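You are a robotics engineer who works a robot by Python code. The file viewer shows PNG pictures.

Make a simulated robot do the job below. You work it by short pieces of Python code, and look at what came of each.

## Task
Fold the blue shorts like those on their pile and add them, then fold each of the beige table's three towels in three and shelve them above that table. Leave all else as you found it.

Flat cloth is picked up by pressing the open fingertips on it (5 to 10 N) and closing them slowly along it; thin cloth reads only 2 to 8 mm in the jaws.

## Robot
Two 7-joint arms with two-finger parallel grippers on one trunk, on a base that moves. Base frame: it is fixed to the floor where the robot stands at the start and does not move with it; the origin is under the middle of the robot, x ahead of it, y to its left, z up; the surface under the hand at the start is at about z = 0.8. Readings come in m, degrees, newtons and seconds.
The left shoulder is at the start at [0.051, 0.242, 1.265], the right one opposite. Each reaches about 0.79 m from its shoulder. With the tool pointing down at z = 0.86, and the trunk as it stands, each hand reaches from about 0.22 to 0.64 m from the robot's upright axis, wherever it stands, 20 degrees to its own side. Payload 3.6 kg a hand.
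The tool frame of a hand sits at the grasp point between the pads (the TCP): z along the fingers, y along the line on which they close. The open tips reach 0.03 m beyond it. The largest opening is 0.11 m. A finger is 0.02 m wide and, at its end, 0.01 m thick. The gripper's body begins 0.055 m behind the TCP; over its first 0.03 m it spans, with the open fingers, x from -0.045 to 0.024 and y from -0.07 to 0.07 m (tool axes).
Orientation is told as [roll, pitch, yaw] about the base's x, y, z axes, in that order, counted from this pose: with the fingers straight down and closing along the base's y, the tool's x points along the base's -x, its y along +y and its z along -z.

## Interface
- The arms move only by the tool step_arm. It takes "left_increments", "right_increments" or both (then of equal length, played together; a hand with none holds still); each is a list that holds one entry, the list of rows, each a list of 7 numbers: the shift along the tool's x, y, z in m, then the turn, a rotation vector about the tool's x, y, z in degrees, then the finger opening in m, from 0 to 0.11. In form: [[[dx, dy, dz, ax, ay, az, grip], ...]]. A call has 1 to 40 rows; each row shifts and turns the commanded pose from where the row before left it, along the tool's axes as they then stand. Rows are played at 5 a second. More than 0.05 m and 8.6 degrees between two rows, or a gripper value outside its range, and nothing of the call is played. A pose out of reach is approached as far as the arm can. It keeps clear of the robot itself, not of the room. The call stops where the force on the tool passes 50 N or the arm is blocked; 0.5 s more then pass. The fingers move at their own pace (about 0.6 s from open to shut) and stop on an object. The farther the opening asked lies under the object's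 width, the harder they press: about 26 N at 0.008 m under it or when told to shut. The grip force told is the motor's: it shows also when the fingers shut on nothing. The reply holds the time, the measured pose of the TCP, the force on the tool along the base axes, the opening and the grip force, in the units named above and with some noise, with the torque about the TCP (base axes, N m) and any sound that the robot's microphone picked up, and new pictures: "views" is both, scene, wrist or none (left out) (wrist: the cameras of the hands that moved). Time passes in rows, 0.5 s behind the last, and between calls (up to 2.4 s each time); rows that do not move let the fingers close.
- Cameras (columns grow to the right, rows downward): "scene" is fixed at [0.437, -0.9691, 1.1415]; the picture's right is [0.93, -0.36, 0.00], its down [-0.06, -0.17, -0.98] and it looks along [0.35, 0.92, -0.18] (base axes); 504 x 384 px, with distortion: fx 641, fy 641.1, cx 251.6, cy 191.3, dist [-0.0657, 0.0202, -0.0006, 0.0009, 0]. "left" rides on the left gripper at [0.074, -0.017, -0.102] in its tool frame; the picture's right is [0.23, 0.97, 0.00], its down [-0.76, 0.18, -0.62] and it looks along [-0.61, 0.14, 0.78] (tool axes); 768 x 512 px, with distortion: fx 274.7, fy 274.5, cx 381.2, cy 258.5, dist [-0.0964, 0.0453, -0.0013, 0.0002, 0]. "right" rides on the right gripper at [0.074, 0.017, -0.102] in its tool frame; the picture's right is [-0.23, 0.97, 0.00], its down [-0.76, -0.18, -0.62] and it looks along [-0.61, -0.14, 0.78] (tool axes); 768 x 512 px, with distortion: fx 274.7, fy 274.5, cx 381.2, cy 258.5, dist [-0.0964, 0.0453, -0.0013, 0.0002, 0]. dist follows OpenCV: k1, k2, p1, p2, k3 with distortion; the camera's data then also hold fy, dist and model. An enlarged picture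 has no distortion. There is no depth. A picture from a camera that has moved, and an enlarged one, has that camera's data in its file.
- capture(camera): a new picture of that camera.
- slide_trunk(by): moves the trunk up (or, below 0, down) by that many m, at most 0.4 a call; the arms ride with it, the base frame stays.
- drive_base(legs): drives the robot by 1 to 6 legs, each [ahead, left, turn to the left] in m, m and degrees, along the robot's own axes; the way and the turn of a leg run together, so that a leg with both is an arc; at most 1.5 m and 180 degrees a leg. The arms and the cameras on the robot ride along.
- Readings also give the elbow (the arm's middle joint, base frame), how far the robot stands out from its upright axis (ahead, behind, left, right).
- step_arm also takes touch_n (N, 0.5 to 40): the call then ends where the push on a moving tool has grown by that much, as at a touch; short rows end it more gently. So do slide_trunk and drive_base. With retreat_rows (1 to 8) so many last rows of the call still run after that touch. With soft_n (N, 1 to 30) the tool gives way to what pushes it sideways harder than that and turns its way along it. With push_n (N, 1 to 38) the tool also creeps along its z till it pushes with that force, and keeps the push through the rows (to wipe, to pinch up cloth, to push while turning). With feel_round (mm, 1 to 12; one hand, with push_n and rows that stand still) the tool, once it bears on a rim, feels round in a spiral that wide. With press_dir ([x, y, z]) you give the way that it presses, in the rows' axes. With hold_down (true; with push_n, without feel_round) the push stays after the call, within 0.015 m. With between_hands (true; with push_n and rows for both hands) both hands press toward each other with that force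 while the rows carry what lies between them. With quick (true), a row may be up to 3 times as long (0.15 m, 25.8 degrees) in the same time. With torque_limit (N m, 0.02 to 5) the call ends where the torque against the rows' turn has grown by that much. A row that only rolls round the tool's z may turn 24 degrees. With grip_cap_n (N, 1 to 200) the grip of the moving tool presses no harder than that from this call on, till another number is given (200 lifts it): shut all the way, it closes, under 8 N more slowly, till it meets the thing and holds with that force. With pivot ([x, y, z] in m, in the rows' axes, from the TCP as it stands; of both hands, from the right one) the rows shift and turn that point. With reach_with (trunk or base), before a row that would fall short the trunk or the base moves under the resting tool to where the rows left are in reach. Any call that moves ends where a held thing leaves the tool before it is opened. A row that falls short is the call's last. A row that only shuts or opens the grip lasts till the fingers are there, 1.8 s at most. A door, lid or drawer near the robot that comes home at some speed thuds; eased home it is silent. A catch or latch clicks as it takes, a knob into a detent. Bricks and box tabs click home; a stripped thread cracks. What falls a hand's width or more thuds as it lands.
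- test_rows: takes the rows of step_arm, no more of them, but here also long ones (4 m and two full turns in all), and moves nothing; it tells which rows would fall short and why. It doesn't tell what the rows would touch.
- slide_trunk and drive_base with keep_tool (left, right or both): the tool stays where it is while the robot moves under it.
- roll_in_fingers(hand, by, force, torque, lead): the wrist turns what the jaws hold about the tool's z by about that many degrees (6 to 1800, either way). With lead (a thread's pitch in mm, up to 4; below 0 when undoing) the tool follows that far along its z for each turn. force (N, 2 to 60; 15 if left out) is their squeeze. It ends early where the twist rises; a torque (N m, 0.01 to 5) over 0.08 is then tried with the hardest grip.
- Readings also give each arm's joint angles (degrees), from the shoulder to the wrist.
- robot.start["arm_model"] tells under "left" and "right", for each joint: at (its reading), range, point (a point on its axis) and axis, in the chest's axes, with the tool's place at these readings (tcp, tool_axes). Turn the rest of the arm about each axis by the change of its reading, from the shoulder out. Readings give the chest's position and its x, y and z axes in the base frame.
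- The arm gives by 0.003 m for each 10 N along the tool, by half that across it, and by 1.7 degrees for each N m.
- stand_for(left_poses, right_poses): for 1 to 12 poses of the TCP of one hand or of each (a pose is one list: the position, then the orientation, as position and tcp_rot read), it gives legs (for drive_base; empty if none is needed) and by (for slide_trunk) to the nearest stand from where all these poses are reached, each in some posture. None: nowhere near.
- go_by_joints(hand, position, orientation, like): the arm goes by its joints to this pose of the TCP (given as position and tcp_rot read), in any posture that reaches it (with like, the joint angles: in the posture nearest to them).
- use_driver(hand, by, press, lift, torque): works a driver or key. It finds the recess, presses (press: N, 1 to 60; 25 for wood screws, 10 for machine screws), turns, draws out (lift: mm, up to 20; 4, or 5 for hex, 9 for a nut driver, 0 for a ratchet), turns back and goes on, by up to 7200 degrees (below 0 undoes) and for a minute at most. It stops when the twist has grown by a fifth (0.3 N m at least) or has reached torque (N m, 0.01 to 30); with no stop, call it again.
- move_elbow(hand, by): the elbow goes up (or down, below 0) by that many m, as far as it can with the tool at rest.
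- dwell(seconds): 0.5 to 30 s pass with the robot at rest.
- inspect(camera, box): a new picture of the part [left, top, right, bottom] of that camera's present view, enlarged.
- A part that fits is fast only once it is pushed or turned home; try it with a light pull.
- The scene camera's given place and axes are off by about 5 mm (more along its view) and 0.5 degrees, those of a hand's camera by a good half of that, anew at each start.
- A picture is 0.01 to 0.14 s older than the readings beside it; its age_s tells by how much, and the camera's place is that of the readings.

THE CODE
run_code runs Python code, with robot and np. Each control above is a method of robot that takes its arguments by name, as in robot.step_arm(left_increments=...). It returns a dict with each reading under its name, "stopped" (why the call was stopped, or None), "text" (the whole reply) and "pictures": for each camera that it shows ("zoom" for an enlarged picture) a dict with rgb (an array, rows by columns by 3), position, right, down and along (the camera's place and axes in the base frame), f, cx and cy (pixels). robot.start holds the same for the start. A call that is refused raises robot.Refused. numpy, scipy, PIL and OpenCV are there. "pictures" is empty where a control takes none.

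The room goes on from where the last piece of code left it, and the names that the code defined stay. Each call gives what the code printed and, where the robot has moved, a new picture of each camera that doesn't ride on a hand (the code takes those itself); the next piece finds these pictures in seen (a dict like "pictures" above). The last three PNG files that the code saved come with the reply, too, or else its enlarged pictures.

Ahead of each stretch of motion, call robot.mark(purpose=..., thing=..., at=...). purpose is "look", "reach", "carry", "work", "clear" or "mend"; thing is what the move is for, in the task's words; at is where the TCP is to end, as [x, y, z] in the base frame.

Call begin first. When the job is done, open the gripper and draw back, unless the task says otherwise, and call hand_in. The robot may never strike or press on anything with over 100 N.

Request:
begin()

```text
The code runs in /workdir/runs/start0.
time_s: 0.0
left_position: [0.4354, 0.2888, 1.0256]
left_tcp_rot: [0.0, -0.5, 0.2]
left_force: [0.0, 0.0, 0.0]
left_wrist_torque: [0.0, 0.0, 0.0]
left_finger_gap: 0.11
left_finger_force: 0.0
left_joint angles: [74.5, 58.5, -73.6, 111.0, 116.3, -112.9, 87.9]
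left_elbow: [0.229, 0.4932, 1.2079]
right_position: [0.462, -0.1143, 0.9914]
right_tcp_rot: [-0.1, 0.2, -0.3]
right_force: [0.0, 0.0, 0.0]
right_wrist_torque: [0.0, 0.0, 0.0]
right_finger_gap: 0.11
right_finger_force: 0.0
right_joint angles: [102.9, 25.6, -116.1, 97.8, -107.8, 79.1, -132.5]
right_elbow: [0.342, -0.353, 1.293]
trunk travel left (down, up): [-0.38, 0.383]
robot x, y, heading: [0.0021, 0.0009, 0.1]
stands out: [0.52, 0.27, 0.56, 0.42]
chest position: [0.0312, 0.0001, 1.2665]
chest axes: [[0.9963, 0.0, -0.0858], [0.0, 1.0, -0.0001], [0.0858, 0.0001, 0.9963]]
at 0 s; pictures: scene
```

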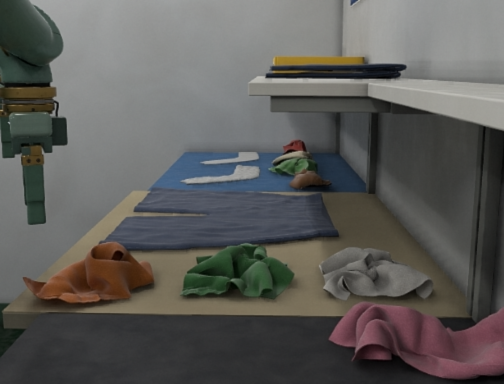

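```python
import numpy as np, cv2
from PIL import Image
print(robot.start.keys())
print(robot.start['arm_model'])
print(robot.start['text'])
def save(p,name,scale=1):
    im=Image.fromarray(np.asarray(p['rgb']).astype(np.uint8))
    if scale!=1: im=im.resize((int(im.width*scale),int(im.height*scale)),Image.LANCZOS)
    im.save(name)
pics={}
for c in ['scene','left','right']:
    r=robot.capture(camera=c)
    p=r['pictures'][c]; pics[c]=p
    print(c,{k:v for k,v in p.items() if k!='rgb'})
    save(p,c+'0.png',2 if c=='scene' else 1.5)
```

```text
dict_keys(['stopped', 'text', 'time_s', 'left_position', 'left_tcp_rot', 'left_force', 'left_wrist_torque', 'left_finger_gap', 'left_finger_force', 'left_joint angles', 'left_elbow', 'right_position', 'right_tcp_rot', 'right_force', 'right_wrist_torque', 'right_finger_gap', 'right_finger_force', 'right_joint angles', 'right_elbow', 'trunk travel left (down, up)', 'robot x, y, heading', 'stands out', 'chest position', 'chest axes', 'pictures', 'arm_model'])
{'left': {'at': [74.47, 58.49, -73.56, 110.96, 116.34, -112.87, 87.92], 'range': [[-66.0, 170.0], [-23.0, 147.0], [-147.0, 147.0], [2.0, 144.0], [-164.0, 164.0], [-164.0, 164.0], [-172.0, 172.0]], 'point': [[0.0193, 0.1736, 0.0002], [0.0193, 0.2416, 0.0002], [0.0665, 0.3214, -0.0128], [0.2016, 0.493, -0.0417], [0.2821, 0.4397, -0.0357], [0.4048, 0.2883, -0.016], [0.41, 0.2884, -0.0708]], 'axis': [[0.0, -1.0, -0.0001], [0.2672, -0.0001, 0.9636], [-0.5036, -0.8526, 0.1396], [-0.0238, -0.1478, -0.9887], [-0.6264, 0.773, -0.1004], [-0.9088, -0.0353, 0.4157], [-0.0949, -0.0009, 0.9955]], 'slides': [False, False, False, False, False, False, False], 'tcp': [0.4228, 0.2885, -0.2052], 'tool_axes': [[-0.9955, -0.0039, -0.0949], [-0.004, 1.0, 0.0005], [0.0949, 0.0009, -0.9955]]}, 'right':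 {'at': [102.9, 25.58, -116.06, 97.81, -107.81, 79.09, -132.51], 'range': [[-66.0, 170.0], [-23.0, 147.0], [-147.0, 147.0], [2.0, 144.0], [-164.0, 164.0], [-164.0, 164.0], [-172.0, 172.0]], 'point': [[0.0193, -0.1738, 0.0002], [0.0193, -0.2418, 0.0002], [0.1016, -0.2822, 0.0191], [0.3075, -0.3529, 0.0532], [0.3673, -0.2828, 0.024], [0.4363, -0.1141, -0.0476], [0.4409, -0.1142, -0.1024]], 'axis': [[0.0, -1.0, -0.0001], [0.2238, 0.0001, -0.9746], [0.8791, -0.4318, 0.2018], [-0.0161, 0.3962, 0.918], [0.3525, 0.8614, -0.3656], [-0.5908, 0.5879, -0.5526], [0.0836, -0.002, -0.9965]], 'slides': [False, False, False, False, False, False, False], 'tcp': [0.4522, -0.1145, -0.2369], 'tool_axes': [[-0.9965, 0.0058, -0.0836], [0.0059, 1.0, -0.0015], [0.0836, -0.002, -0.9965]]}}
time_s: 0.0
left_position: [0.4354, 0.2888, 1.0256]
left_tcp_rot: [0.0, -0.5, 0.2]
left_force: [0.0, 0.0, 0.0]
left_wrist_torque: [0.0, 0.0, 0.0]
left_finger_gap: 0.11
left_finger_force: 0.0
left_joint angles: [74.5, 58.5, -73.6, 111.0, 116.3, -112.9, 87.9]
left_elbow: [0.229, 0.4932, 1.2079]
right_position: [0.462, -0.1143, 0.9914]
right_tcp_rot: [-0.1, 0.2, -0.3]
right_force: [0.0, 0.0, 0.0]
right_wrist_torque: [0.0, 0.0, 0.0]
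right_finger_gap: 0.11
right_finger_force: 0.0
right_joint angles: [102.9, 25.6, -116.1, 97.8, -107.8, 79.1, -132.5]
right_elbow: [0.342, -0.353, 1.293]
trunk travel left (down, up): [-0.38, 0.383]
robot x, y, heading: [0.0021, 0.0009, 0.1]
stands out: [0.52, 0.27, 0.56, 0.42]
chest position: [0.0312, 0.0001, 1.2665]
chest axes: [[0.9963, 0.0, -0.0858], [0.0, 1.0, -0.0001], [0.0858, 0.0001, 0.9963]]
scene {'position': array([ 0.437 , -0.9691,  1.1415]), 'right': array([ 0.9348, -0.3552,  0.    ]), 'down': array([-0.0648, -0.1706, -0.9832]), 'along': array([ 0.3492,  0.9191, -0.1825]), 'f': 641.0, 'cx': 251.6, 'cy': 191.3, 'fy': 641.1, 'dist': array([-0.0657,  0.0202, -0.0006,  0.0009,  0.    ]), 'model': 'radial', 'age_s': 0.091}
left {'position': array([0.3617, 0.2703, 1.127 ]), 'right': array([-0.2304,  0.973 , -0.    ]), 'down': array([0.7557, 0.179 , 0.63  ]), 'along': array([ 0.6131,  0.1452, -0.7766]), 'f': 274.7, 'cx': 381.2, 'cy': 258.5, 'fy': 274.5, 'dist': array([-0.0964,  0.0453, -0.0013,  0.0002,  0.    ]), 'model': 'radial', 'age_s': 0.1}
right {'position': array([ 0.3893, -0.0973,  1.0944]), 'right': array([ 0.2333,  0.9724, -0.0014]), 'down': array([ 0.7621, -0.1819,  0.6212]), 'along': array([ 0.6039, -0.1461, -0.7836]), 'f': 274.7, 'cx': 381.2, 'cy': 258.5, 'fy': 274.5, 'dist': array([-0.0964,  0.0453, -0.0013,  0.0002,  0.    ]), 'model': 'radial', 'age_s': 0.089}
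at 0 s; pictures: scene0.png, left0.png, right0.png
```

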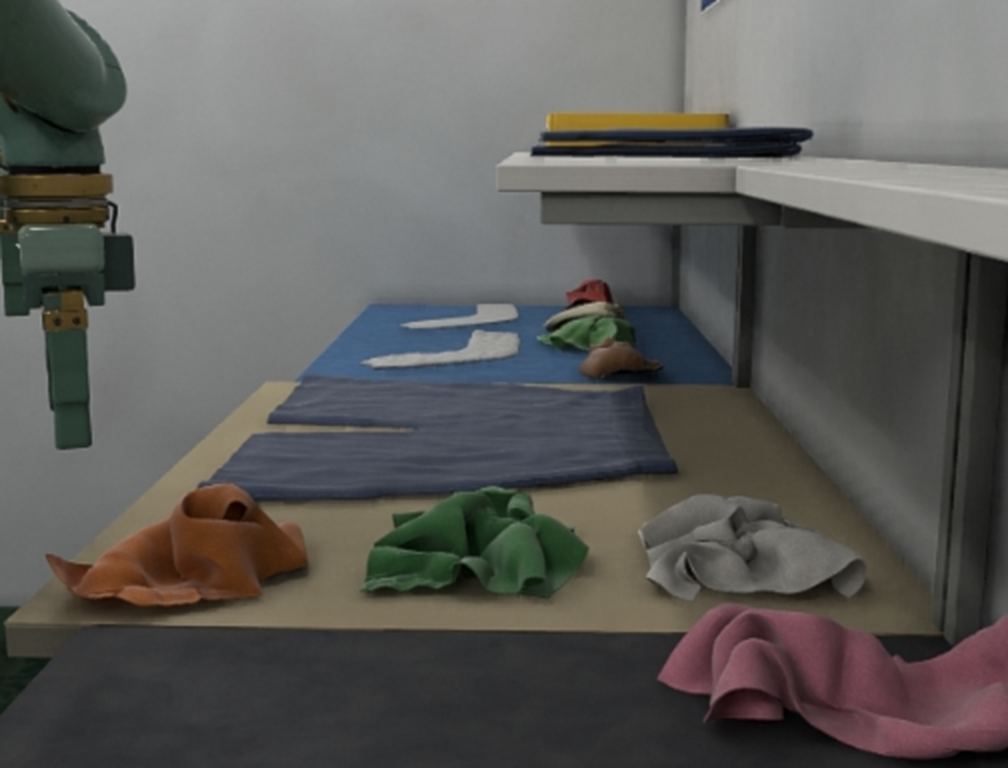

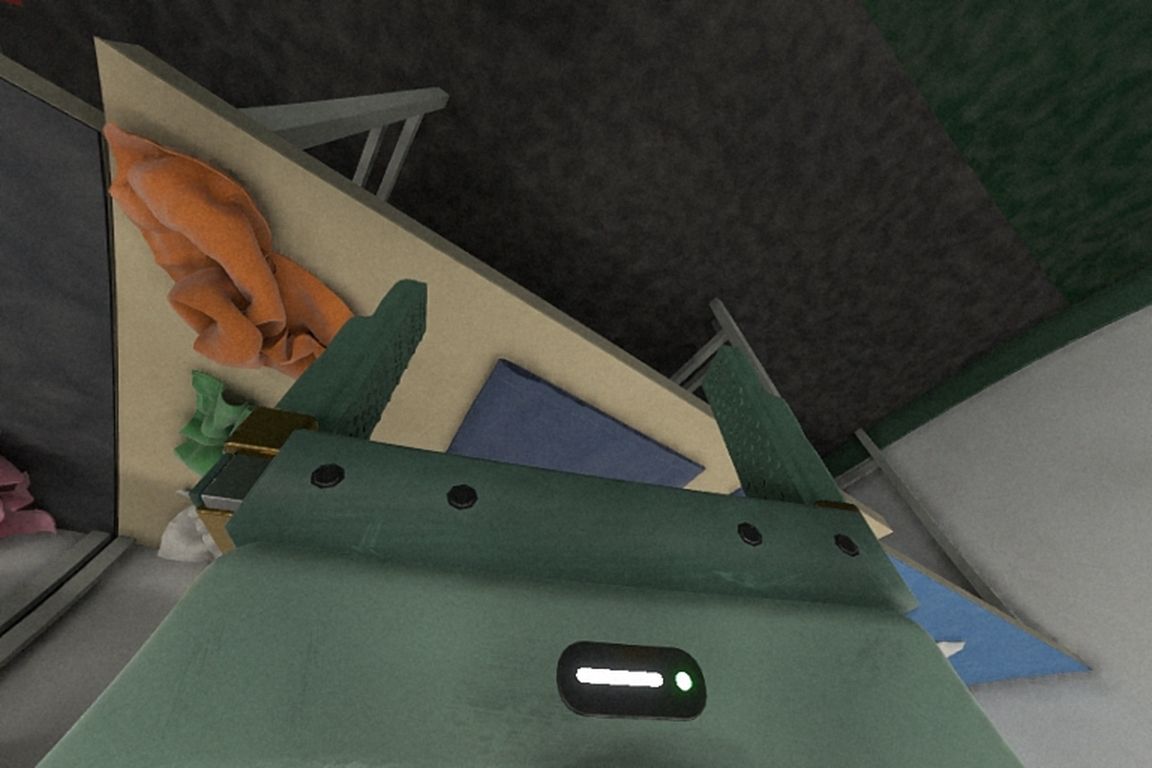

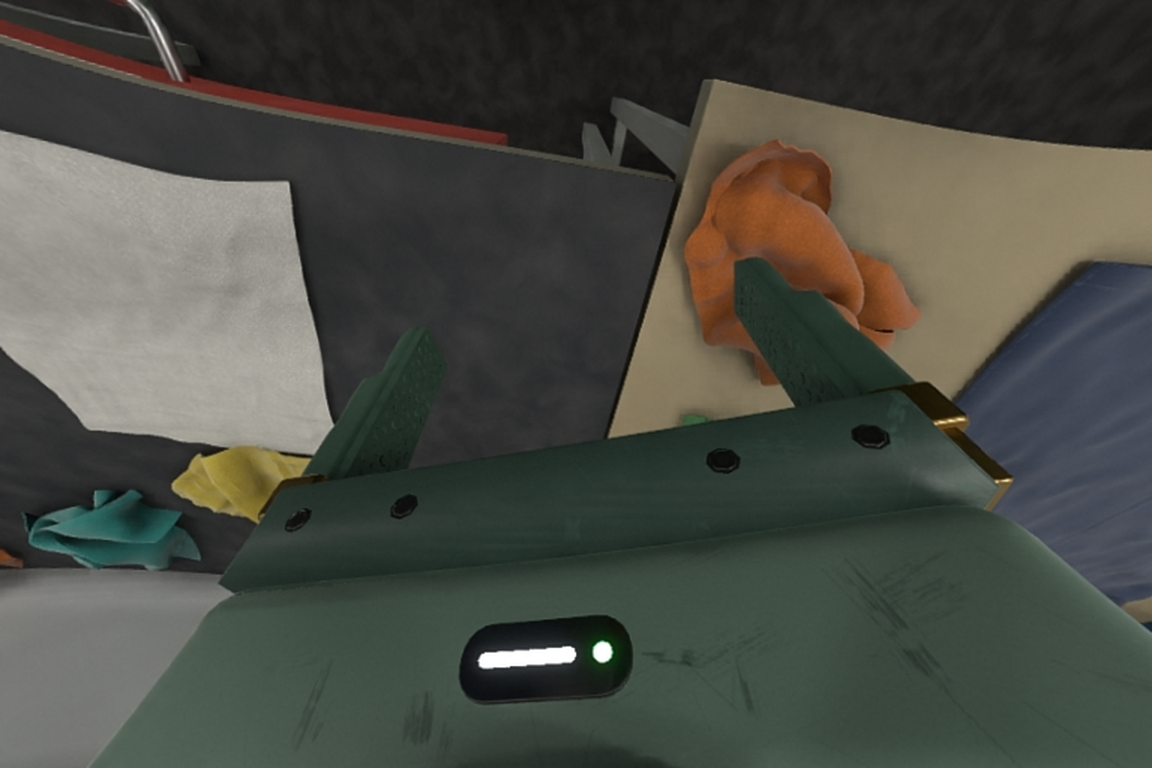

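```python
def K_of(p):
    return np.array([[p['f'],0,p['cx']],[0,p.get('fy',p['f']),p['cy']],[0,0,1.]])
def D_of(p):
    d=p.get('dist',None)
    return np.zeros(5) if d is None else np.asarray(d,float)
def R_of(p):
    R=np.array([p['right'],p['down'],p['along']],float)
    u,s,vt=np.linalg.svd(R); return u@vt
def ray(p,u,v):
    n=cv2.undistortPointsIter(np.array([[[u,v]]],float),K_of(p),D_of(p),None,None,(cv2.TERM_CRITERIA_COUNT|cv2.TERM_CRITERIA_EPS,100,1e-9))[0,0]
    d=R_of(p).T@np.array([n[0],n[1],1.]); return np.asarray(p['position'],float),d/np.linalg.norm(d)
def hit(p,u,v,z=0.8):
    o,d=ray(p,u,v); return o+d*(z-o[2])/d[2]
def proj(p,P):
    P=np.asarray(P,float).reshape(-1,3)
    c=(P-np.asarray(p['position']))@R_of(p).T
    x=c[:,0]/c[:,2]; y=c[:,1]/c[:,2]
    k1,k2,p1,p2,k3=D_of(p); r2=x*x+y*y
    f=1+k1*r2+k2*r2**2+k3*r2**3
    xd=x*f+2*p1*x*y+p2*(r2+2*x*x); yd=y*f+p1*(r2+2*y*y)+2*p2*x*y
    uv=np.stack([p['f']*xd+p['cx'],p.get('fy',p['f'])*yd+p['cy']],1)
    uv[(c[:,2]<=0.01)|(r2>4)]=-1e4
    return uv
def tri(obs):
    A=np.zeros((3,3));b=np.zeros(3)
    for p,u,v in obs:
        o,d=ray(p,u,v);M=np.eye(3)-np.outer(d,d);A+=M;b+=M@o
    X=np.linalg.solve(A,b)
    return X,[np.linalg.norm(np.cross(X-ray(p,u,v)[0],ray(p,u,v)[1])) for p,u,v in obs]
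def ortho(p,xr=(0.2,1.4),yr=(-0.4,1.0),z=0.8,res=0.0015,grid=0.1,name=None,gain=1.0):
    # picture: up = +x, left = +y
    xs=np.arange(xr[1],xr[0],-res); ys=np.arange(yr[1],yr[0],-res)
    X,Y=np.meshgrid(xs,ys,indexing='ij')
    uv=proj(p,np.stack([X,Y,np.full_like(X,z)],-1)).reshape(X.shape+(2,)).astype(np.float32)
    im=cv2.remap(np.asarray(p['rgb']).astype(np.uint8),uv[...,0],uv[...,1],cv2.INTER_CUBIC)
    im=np.clip(im*gain,0,255).astype(np.uint8)
    if grid:
        ov=im.copy()
        for x in np.arange(np.ceil(xr[0]/grid)*grid,xr[1],grid):
            r=int(round((xr[1]-x)/res)); cv2.line(ov,(0,r),(im.shape[1],r),(255,255,255),1)
        for y in np.arange(np.ceil(yr[0]/grid)*grid,yr[1],grid):
            c=int(round((yr[1]-y)/res)); cv2.line(ov,(c,0),(c,im.shape[0]),(255,255,255),1)
        im=cv2.addWeighted(ov,0.3,im,0.7,0)
        for x in np.arange(np.ceil(xr[0]/grid)*grid,xr[1],grid):
            r=int(round((xr[1]-x)/res)); cv2.putText(im,'%.2f'%x,(2,r-2),0,0.4,(255,255,0),1)
        for y in np.arange(np.ceil(yr[0]/grid)*grid,yr[1],grid):
            c=int(round((yr[1]-y)/res)); cv2.putText(im,'%.2f'%y,(c+2,12),0,0.4,(0,255,255),1)
    if name: Image.fromarray(im).save(name)
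    return im
ortho(pics['scene'],name='o_scene.png',gain=1.3)
a=ortho(pics['left'],gain=1.3,res=0.002);b=ortho(pics['right'],gain=1.3,res=0.002)
Image.fromarray(np.hstack([a,b])).save('o_h.png')
r=robot.inspect(camera='scene',box=[240,35,420,125]); zp=r['pictures']['zoom']; print({k:v for k,v in zp.items() if k!='rgb'},zp['rgb'].shape)
save(zp,'z_pile.png')
```

```text
{'position': array([ 0.437 , -0.9691,  1.1415]), 'right': array([ 0.9348, -0.3552,  0.    ]), 'down': array([-0.0648, -0.1706, -0.9832]), 'along': array([ 0.3492,  0.9191, -0.1825]), 'f': 1781.9, 'cx': 32.4, 'cy': 502.3, 'age_s': 0.091} (383, 504, 3)
at 0 s; pictures: o_scene.png, o_h.png, z_pile.png
```

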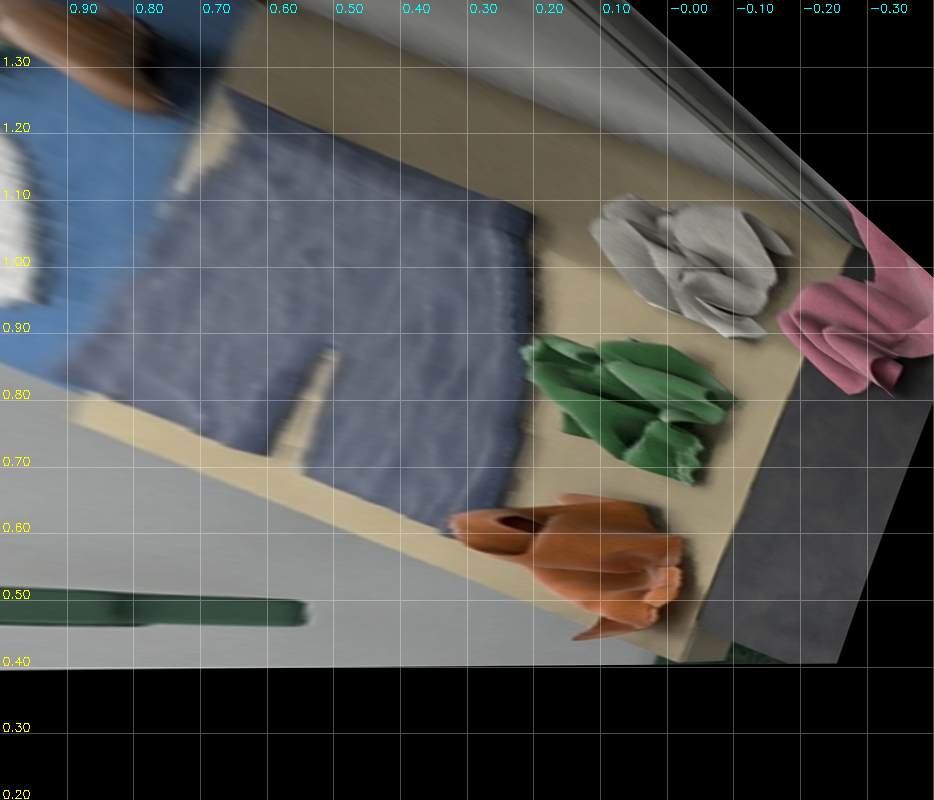

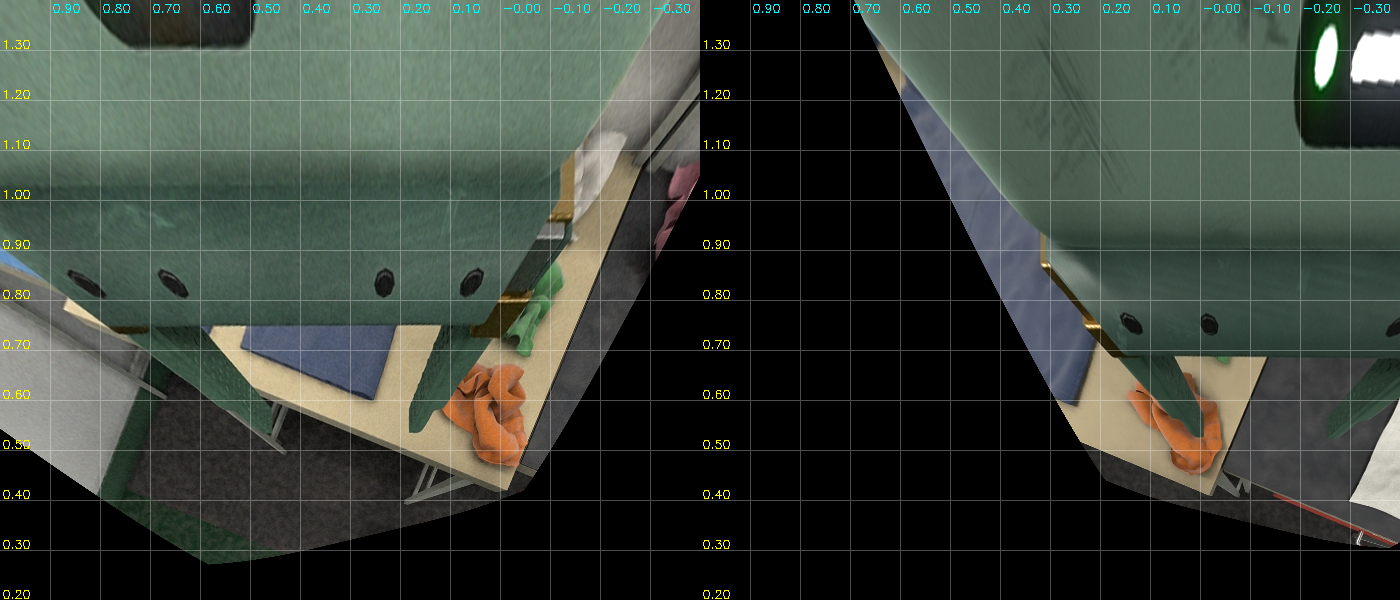

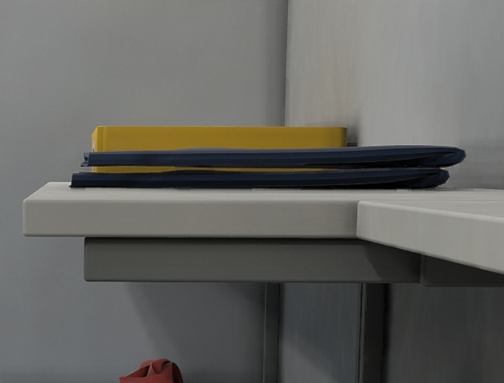

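```python
def zoom(cam,box,name,scale=2):
    r=robot.inspect(camera=cam,box=box); zp=r['pictures']['zoom']; save(zp,name,scale); return zp
z1=zoom('scene',[255,40,339,104],'z1.png')
z2=zoom('scene',[330,40,414,104],'z2.png')
z3=zoom('scene',[90,140,360,300],'z3.png')
```

```text
at 0 s; pictures: z1.png, z2.png, z3.png
```

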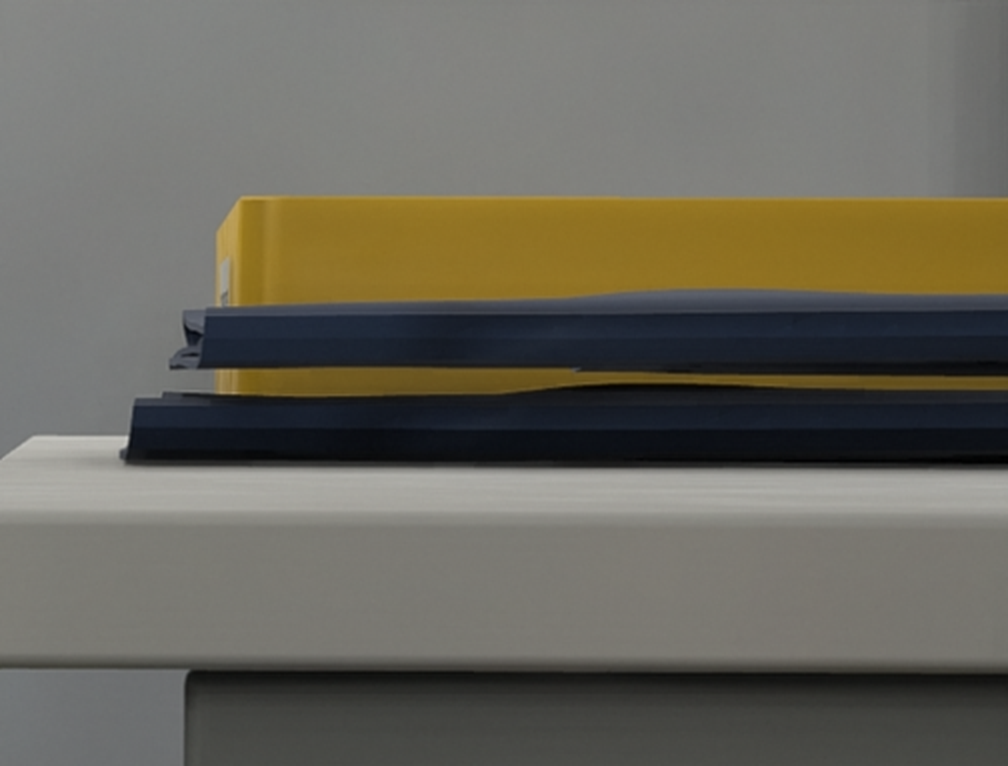

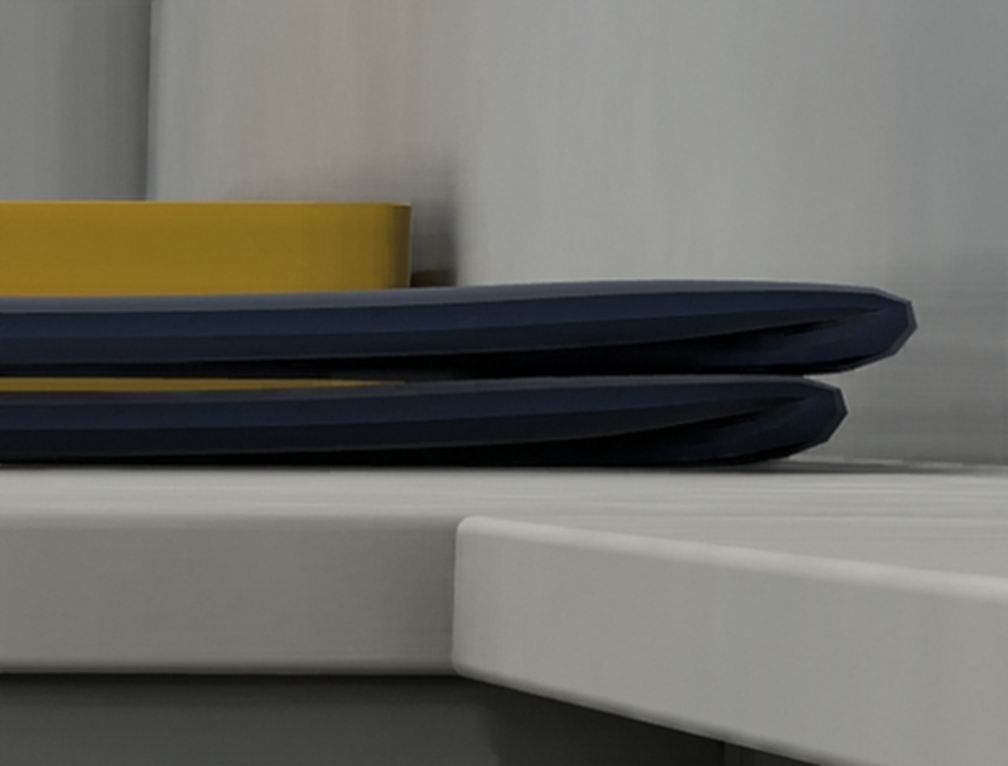

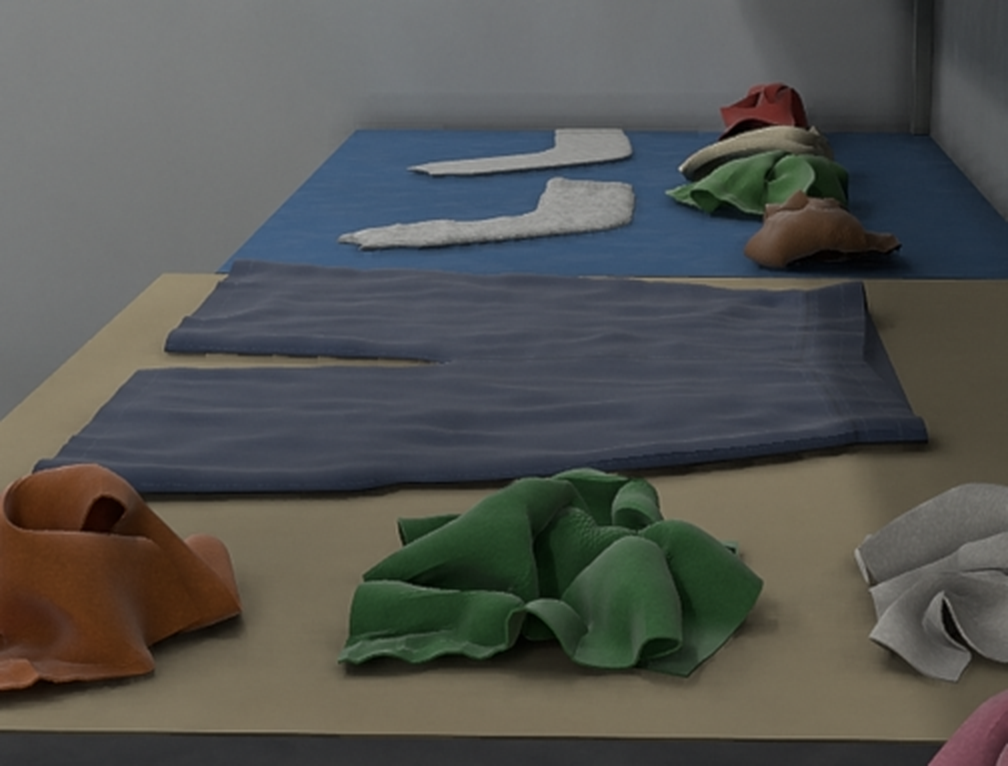

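```python
S=pics['scene'];L=pics['left'];Rr=pics['right']
# table front right corner
print(tri([(S,6/2,622/2),(L,94/1.5,38/1.5),(Rr,714/1.5,80/1.5)]))
print(tri([(L,94/1.5,38/1.5),(Rr,714/1.5,80/1.5)]))
print('front-left',tri([(S,263/2,382/2),(L,892/1.5,533/1.5)]))
print('shorts corner',tri([(L,501/1.5,359/1.5),(Rr,1092/1.5,262/1.5),(S,200/2,486/2)]))
for z in (0.79,0.8,0.81):
    print(z,[np.round(hit(S,u/2,v/2,z),3) for u,v in [(6,622),(263,382),(750,388),(940,634)]])
    print('  L',[np.round(hit(L,u/1.5,v/1.5,z),3) for u,v in [(94,38),(892,533),(117,535),(400,225),(600,340)]])
    print('  R',[np.round(hit(Rr,u/1.5,v/1.5,z),3) for u,v in [(714,80),(610,435),(1150,150)]])
sh=zoom('scene',[235,0,504,205],'z4.png')
```

```text
(array([ 0.41370931, -0.01536075,  0.79900386]), [np.float64(0.004972815791554501), np.float64(0.007857439634325593), np.float64(0.003017189091076048)])
(array([ 0.41632753, -0.01557526,  0.79789068]), [np.float64(0.005374297287152559), np.float64(0.005374297287152475)])
front-left (array([0.75986318, 0.84314514, 0.81257882]), [np.float64(0.006834941999497218), np.float64(0.006834941999497364)])
shorts corner (array([0.5884745 , 0.25359636, 0.81198774]), [np.float64(0.004340510422598595), np.float64(0.008425893248336742), np.float64(0.0054650336402101984)])
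0.79 [array([0.408, 0.01 , 0.79 ]), array([0.772, 0.934, 0.79 ]), array([1.434, 0.631, 0.79 ]), array([ 1.05 , -0.258,  0.79 ])]
  L [array([ 0.423, -0.022,  0.79 ]), array([0.8  , 0.896, 0.79 ]), array([ 1.089, -0.3  ,  0.79 ]), array([0.494, 0.158, 0.79 ]), array([0.564, 0.346, 0.79 ])]
  R [array([ 0.412, -0.014,  0.79 ]), array([ 0.694, -0.13 ,  0.79 ]), array([0.522, 0.251, 0.79 ])]
0.8 [array([ 0.409, -0.018,  0.8  ]), array([0.763, 0.88 , 0.8  ]), array([1.405, 0.586, 0.8  ]), array([ 1.033, -0.278,  0.8  ])]
  L [array([ 0.421, -0.014,  0.8  ]), array([0.787, 0.877, 0.8  ]), array([ 1.067, -0.283,  0.8  ]), array([0.49 , 0.161, 0.8  ]), array([0.558, 0.344, 0.8  ])]
  R [array([ 0.411, -0.017,  0.8  ]), array([ 0.684, -0.129,  0.8  ]), array([0.517, 0.24 , 0.8  ])]
0.81 [array([ 0.41 , -0.046,  0.81 ]), array([0.753, 0.826, 0.81 ]), array([1.377, 0.54 , 0.81 ]), array([ 1.015, -0.298,  0.81 ])]
  L [array([ 0.42 , -0.005,  0.81 ]), array([0.774, 0.859, 0.81 ]), array([ 1.046, -0.266,  0.81 ]), array([0.486, 0.164, 0.81 ]), array([0.552, 0.342, 0.81 ])]
  R [array([ 0.41, -0.02,  0.81]), array([ 0.674, -0.128,  0.81 ]), array([0.513, 0.228, 0.81 ])]
at 0 s; pictures: z4.png
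```

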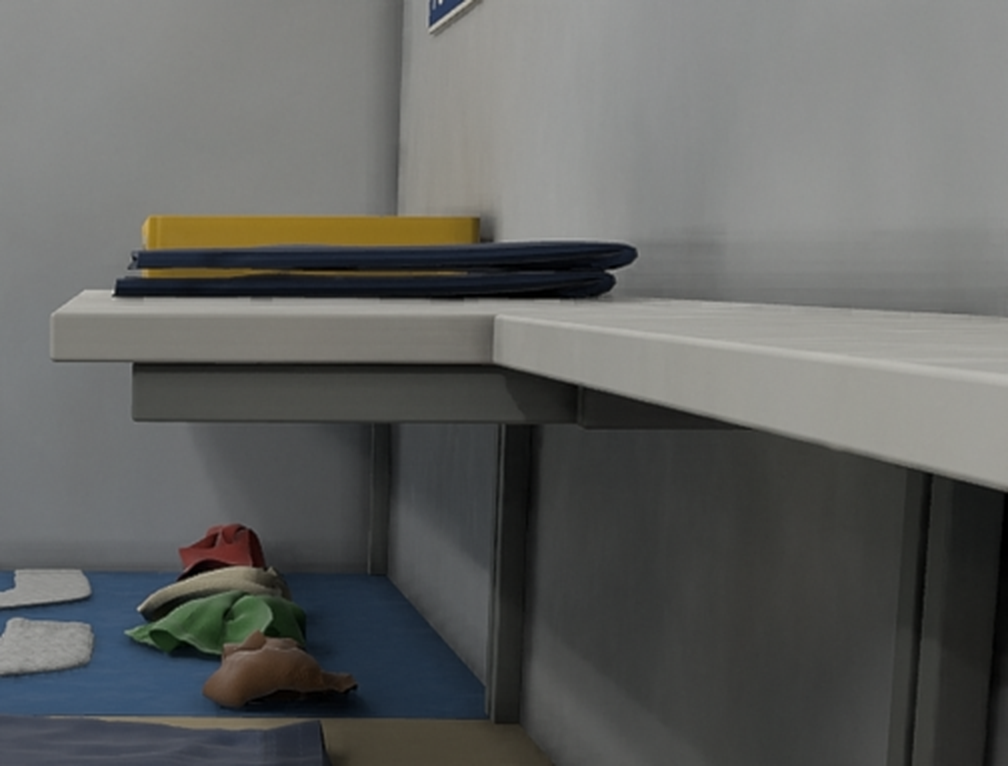

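```python
from scipy.spatial.transform import Rotation as Rot, Slerp
TH=np.radians(-22.2); O=np.array([0.414,-0.016,0.])
RT=Rot.from_euler('z',TH).as_matrix()
def T2B(p): return np.asarray(p,float)@RT.T+O
def B2T(p): return (np.asarray(p,float)-O)@RT
def camT(p):
    q=dict(p); q['position']=B2T(p['position'])
    for k in('right','down','along'): q[k]=np.asarray(p[k])@RT
    return q
ST=camT(S); print(ST['position'],ST['along'])
def hitb(p,u,v,b):
    o,d=ray(p,u,v); return o+d*(b-o[1])/d[1]
shT=camT(sh)
for nm,(u,v) in dict(front_top=(52,315),front_bot=(52,360),br_front_bot=(133,421),near_top=(496,316),br2=(580,426)).items():
    print(nm,np.round(hitb(shT,u/2,v/2,0.0),3))
print('far front',np.round(hitb(shT,83/2,290/2,0.965),3))
for b in (0.1,0.2,0.3,0.4,0.5,0.6):
    print(b,[np.round(hitb(shT,u/2,v/2,b),3) for u,v in [(114,297),(615,285),(637,252),(300,245)]])
print([np.round(hit(ST,u/2,v/2,0.8),3) for u,v in [(6,622),(263,382),(750,388),(940,634)]])
z3T=camT(z3)
for nm,(u,v) in dict(hemR_out=(35,470),hemR_in=(137,369),hemL_in=(165,349),hemL_out=(232,262),crotch=(447,363),waistL=(862,282),waistR=(928,425)).items():
    print(nm,np.round(hit(z3T,u/2,v/2,0.812),3))
ortho(ST,xr=(-0.1,0.8),yr=(-0.15,1.1),z=0.808,res=0.001,name='o_scene.png',gain=1.3)
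for pos in ([0.8,0.2,0.83],[0.9,0.2,0.83],[1.0,0.2,0.83]):
    for pit in (0,-30):
        r=robot.stand_for(left_poses=[pos+[0,pit,0]]); print(pos,pit,r['text'])
for pos in ([0.8,0.2,1.4],[0.9,0.2,1.4],[1.0,0.2,1.4],[0.9,0.2,1.15]):
    r=robot.stand_for(left_poses=[pos+[0,-90,0]]); print(pos,r['text'])
```

```text
[ 0.38141508 -0.87375692  1.1415    ] [-0.02395946  0.98290966 -0.1825    ]
front_top [0.356 0.    1.127]
front_bot [0.356 0.    1.111]
br_front_bot [0.386 0.    1.089]
near_top [0.517 0.    1.127]
br2 [0.549 0.    1.087]
far front [0.352 0.965 1.131]
0.1 [array([0.378, 0.1  , 1.133]), array([0.58 , 0.1  , 1.138]), array([0.589, 0.1  , 1.151]), array([0.453, 0.1  , 1.154])]
0.2 [array([0.378, 0.2  , 1.132]), array([0.601, 0.2  , 1.138]), array([0.61 , 0.2  , 1.152]), array([0.461, 0.2  , 1.155])]
0.3 [array([0.378, 0.3  , 1.131]), array([0.621, 0.3  , 1.137]), array([0.631, 0.3  , 1.153]), array([0.468, 0.3  , 1.156])]
0.4 [array([0.377, 0.4  , 1.13 ]), array([0.642, 0.4  , 1.137]), array([0.653, 0.4  , 1.154]), array([0.475, 0.4  , 1.158])]
0.5 [array([0.377, 0.5  , 1.13 ]), array([0.662, 0.5  , 1.136]), array([0.674, 0.5  , 1.155]), array([0.483, 0.5  , 1.159])]
0.6 [array([0.377, 0.6  , 1.129]), array([0.683, 0.6  , 1.136]), array([0.695, 0.6  , 1.156]), array([0.49, 0.6 , 1.16])]
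[array([-0.004, -0.004,  0.8  ]), array([-0.016,  0.962,  0.8  ]), array([0.69 , 0.932, 0.8  ]), array([ 0.672, -0.009,  0.8  ])]
hemR_out [0.053 0.331 0.812]
hemR_in [0.054 0.572 0.812]
hemL_in [0.06  0.631 0.812]
hemL_out [0.046 0.949 0.812]
crotch [0.246 0.594 0.812]
waistL [0.532 0.877 0.812]
waistR [0.533 0.44  0.812]
[0.8, 0.2, 0.83] 0 legs: [[0.15, 0.0, 0.0], [0.0, 0.0, -15.0]]
by: -0.2
[0.8, 0.2, 0.83] -30 legs: [[0.075, 0.0, 0.0]]
by: -0.3
[0.9, 0.2, 0.83] 0 legs: [[0.225, 0.15, 0.0], [0.0, 0.0, -30.0]]
by: -0.2
[0.9, 0.2, 0.83] -30 legs: [[0.15, 0.0, 0.0], [0.0, 0.0, -15.0]]
by: -0.2
[1.0, 0.2, 0.83] 0 legs: [[0.45, 0.3, 0.0], [0.0, 0.0, -30.0]]
by: -0.1
[1.0, 0.2, 0.83] -30 legs: [[0.225, 0.15, 0.0], [0.0, 0.0, -30.0]]
by: -0.2
[0.8, 0.2, 1.4] legs: [[0.15, 0.0, 0.0]]
by: 0.0
[0.9, 0.2, 1.4] legs: [[0.15, 0.0, 0.0], [0.0, 0.0, -15.0]]
by: 0.0
[1.0, 0.2, 1.4] legs: [[0.225, 0.15, 0.0], [0.0, 0.0, -30.0]]
by: 0.0
[0.9, 0.2, 1.15] legs: [[0.15, 0.0, 0.0]]
by: -0.1
at 0 s; pictures: scene, o_scene.png
```

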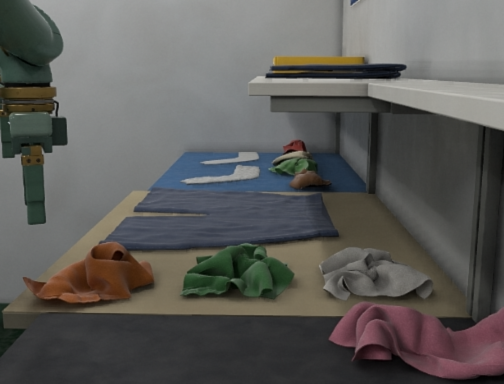

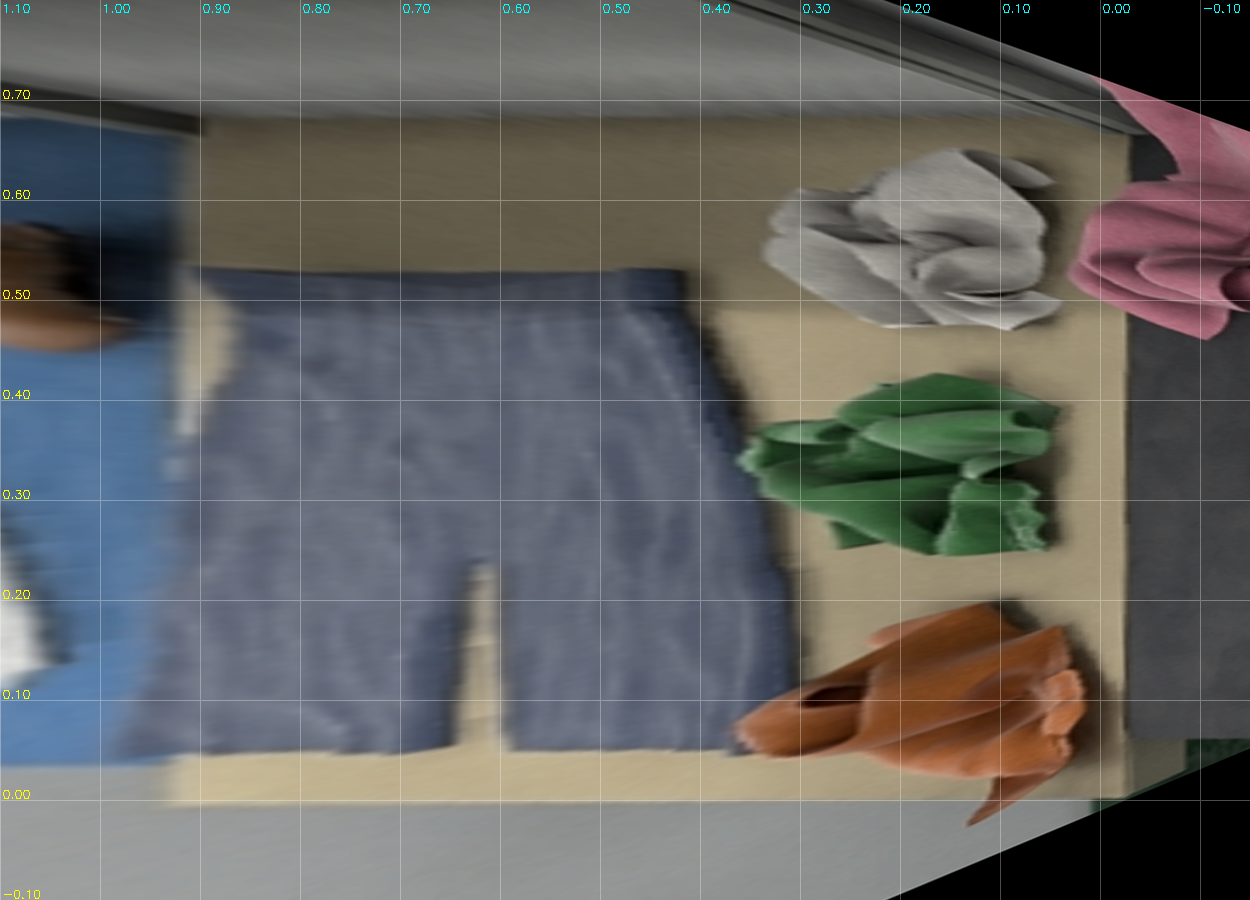

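```python
def hita(p,u,v,a):
    o,d=ray(p,u,v); return o+d*(a-o[0])/d[0]
for u,v in [(1008,315),(800,305),(660,297)]:
    print(np.round(hita(shT,u/2,v/2,0.69),3))
for z in (1.12,1.125,1.13):
    print(z,[np.round(hit(shT,u/2,v/2,z),3) for u,v in [(496,316),(1008,378),(52,315),(83,290),(114,297)]])
z5=zoom('scene',[340,50,504,175],'z5.png')
im=np.asarray(z5['rgb']).astype(float); Image.fromarray(np.clip(im*1.5,0,255).astype(np.uint8)).resize((1008,768),Image.LANCZOS).save('z5.png')
for b in (0.3,0.6):
  for pit in (0,-30):
    pass
print(robot.test_rows(left_increments=[[[-0.3,0,0,0,0,0,0.11]]])['text'])
```

```text
[ 0.69  -0.032  1.128]
[0.69  0.224 1.128]
[0.69  0.509 1.13 ]
1.12 [array([0.586, 0.437, 1.12 ]), array([ 0.571, -0.359,  1.12 ]), array([0.343, 0.465, 1.12 ]), array([0.322, 2.844, 1.12 ]), array([0.374, 1.611, 1.12 ])]
1.125 [array([0.538, 0.132, 1.125]), array([ 0.527, -0.478,  1.125]), array([0.352, 0.153, 1.125]), array([0.335, 1.98 , 1.125]), array([0.375, 1.033, 1.125])]
1.13 [array([ 0.491, -0.173,  1.13 ]), array([ 0.483, -0.598,  1.13 ]), array([ 0.361, -0.158,  1.13 ]), array([0.349, 1.115, 1.13 ]), array([0.377, 0.455, 1.13 ])]
left hand would fall short: row 1 (row 1: the arm is stretched; short by 0.083 m and 0.0 degrees; no clear posture reaches the last pose from here; it does with the base 0.1 m ahead and 0.0 to the left and the trunk moved by -0.15; with reach_with the robot looks for a place from which the rows are in reach)
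at 0 s; pictures: scene, z5.png
```

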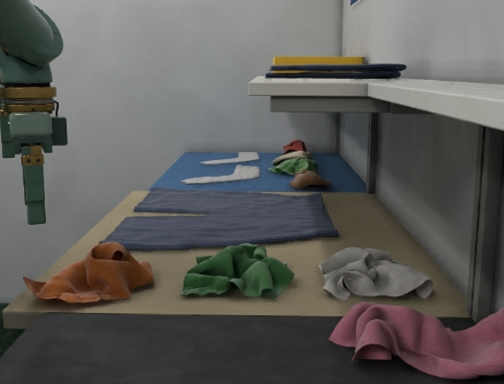

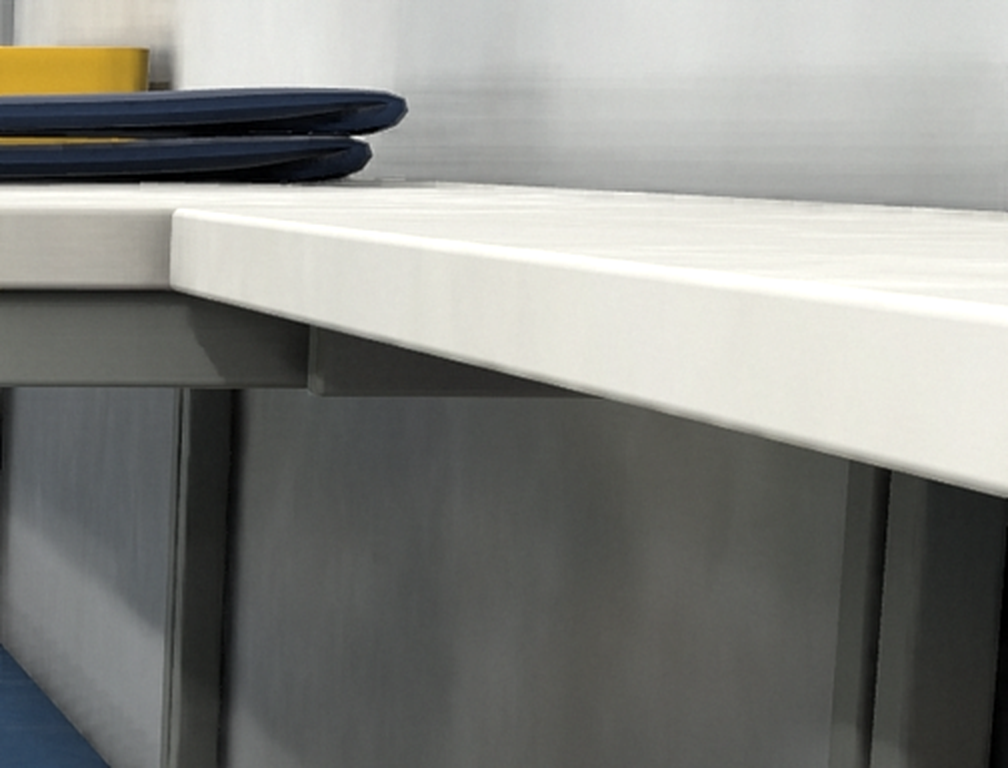

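```python
R0=np.diag([-1.,1,-1])
st={}
def upd(r):
    for k,v in r.items():
        if k not in('pictures','text'): st[k]=v
    return r
upd(robot.start)
def Rrpy(rpy): return Rot.from_euler('xyz',rpy,degrees=True).as_matrix()@R0
def rpyR(R): return Rot.from_matrix(R@R0.T).as_euler('xyz',degrees=True)
def poseT(h): return B2T(st[h+'_position']), RT.T@Rrpy(st[h+'_tcp_rot'])
def baseT():
    x,y,hd=st['robot x, y, heading']; p=B2T([x,y,0]); return np.array([p[0],p[1],hd-np.degrees(TH)])
def show(r=None):
    if r is not None and r.get('stopped'): print('STOPPED:',r['stopped'])
    for h in('left','right'):
        p,R=poseT(h); print(h,np.round(p,4),np.round(rpyR(R),1),'gap',st[h+'_finger_gap'],'F',np.round(np.array(st[h+'_force'])@RT,1),'gf',st[h+'_finger_force'],'elb',np.round(B2T(st[h+'_elbow']),2),'q',np.round(st[h+'_joint angles']).astype(int))
    print('base',np.round(baseT(),3),'out',st['stands out'],'chest',np.round(B2T(st['chest position']),3),'pitch',np.round(np.degrees(np.arcsin(-st['chest axes'][0][2])),1),'trunk',st['trunk travel left (down, up)'],'t',st['time_s'])
    if r is not None:
        for l in r['text'].split('\n'):
            if not any(l.startswith(k) for k in('time_s','left_','right_','trunk travel','robot x','stands out','chest ')): print('  >',l)
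def leg_to(a,b,hd=0.,cur=None):
    cur=baseT() if cur is None else cur
    th=np.radians(hd-cur[2]); c,s=np.cos(np.radians(cur[2])),np.sin(np.radians(cur[2]))
    d=np.array([[c,s],[-s,c]])@(np.array([a,b])-cur[:2])
    V=np.eye(2) if abs(th)<1e-6 else np.array([[np.sin(th),-(1-np.cos(th))],[1-np.cos(th),np.sin(th)]])/th
    w=np.linalg.solve(V,d); return [float(w[0]),float(w[1]),float(np.degrees(th))]
def mark(purpose,thing,atT): robot.mark(purpose=purpose,thing=thing,at=[float(x) for x in T2B(atT)])
def cap(c,name=None,scale=1.5,gain=1.0,flip=False):
    r=robot.capture(camera=c); p=camT(r['pictures'][c])
    if name:
        im=np.clip(np.asarray(p['rgb'])*gain,0,255).astype(np.uint8)
        im=Image.fromarray(im); im=im.resize((int(im.width*scale),int(im.height*scale)),Image.LANCZOS)
        if flip: im=im.rotate(180)
        im.save(name)
    return p
show()
lg=leg_to(-0.37,0.62,0); print(lg)
mark('reach','blue shorts',[0.07,0.9,1.025])
r=upd(robot.drive_base(legs=[lg])); show(r)
L1=cap('left','l.png',gain=1.2);R1=cap('right','r.png',gain=1.2)
```

```text
left [-0.0954  0.2903  1.0256] [-0.  -0.5 22.4] gap 0.11 F [0. 0. 0.] gf 0.0 elb [-0.36  0.4   1.21] q [  74   58  -74  111  116 -113   88]
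right [ 0.0816 -0.0729  0.9914] [-0.1  0.2 21.9] gap 0.11 F [0. 0. 0.] gf 0.0 elb [ 0.06 -0.34  1.29] q [ 103   26 -116   98 -108   79 -132]
base [-0.388 -0.14  22.3  ] out [0.52, 0.27, 0.56, 0.42] chest [-0.361 -0.13   1.266] pitch 4.9 trunk [-0.38, 0.383] t 0.0
[0.16542330723191168, 0.7469128096602783, -22.3]
left [0.0515 0.9289 1.0252] [ 0.  -0.5  1. ] gap 0.11 F [ 0.2  0.2 -0.2] gf 0.0 elb [-0.16  1.13  1.21] q [  74   58  -74  111  116 -113   88]
right [0.0831 0.5265 0.9915] [-0.1  0.2  0.4] gap 0.11 F [-0.1 -0.2 -0.5] gf 0.0 elb [-0.03  0.29  1.29] q [ 103   26 -116   98 -108   79 -132]
base [-0.379  0.633  0.9  ] out [0.52, 0.3, 0.56, 0.42] chest [-0.349  0.635  1.267] pitch 4.9 trunk [-0.38, 0.383] t 4.8
at 5 s; pictures: scene, l.png, r.png
```

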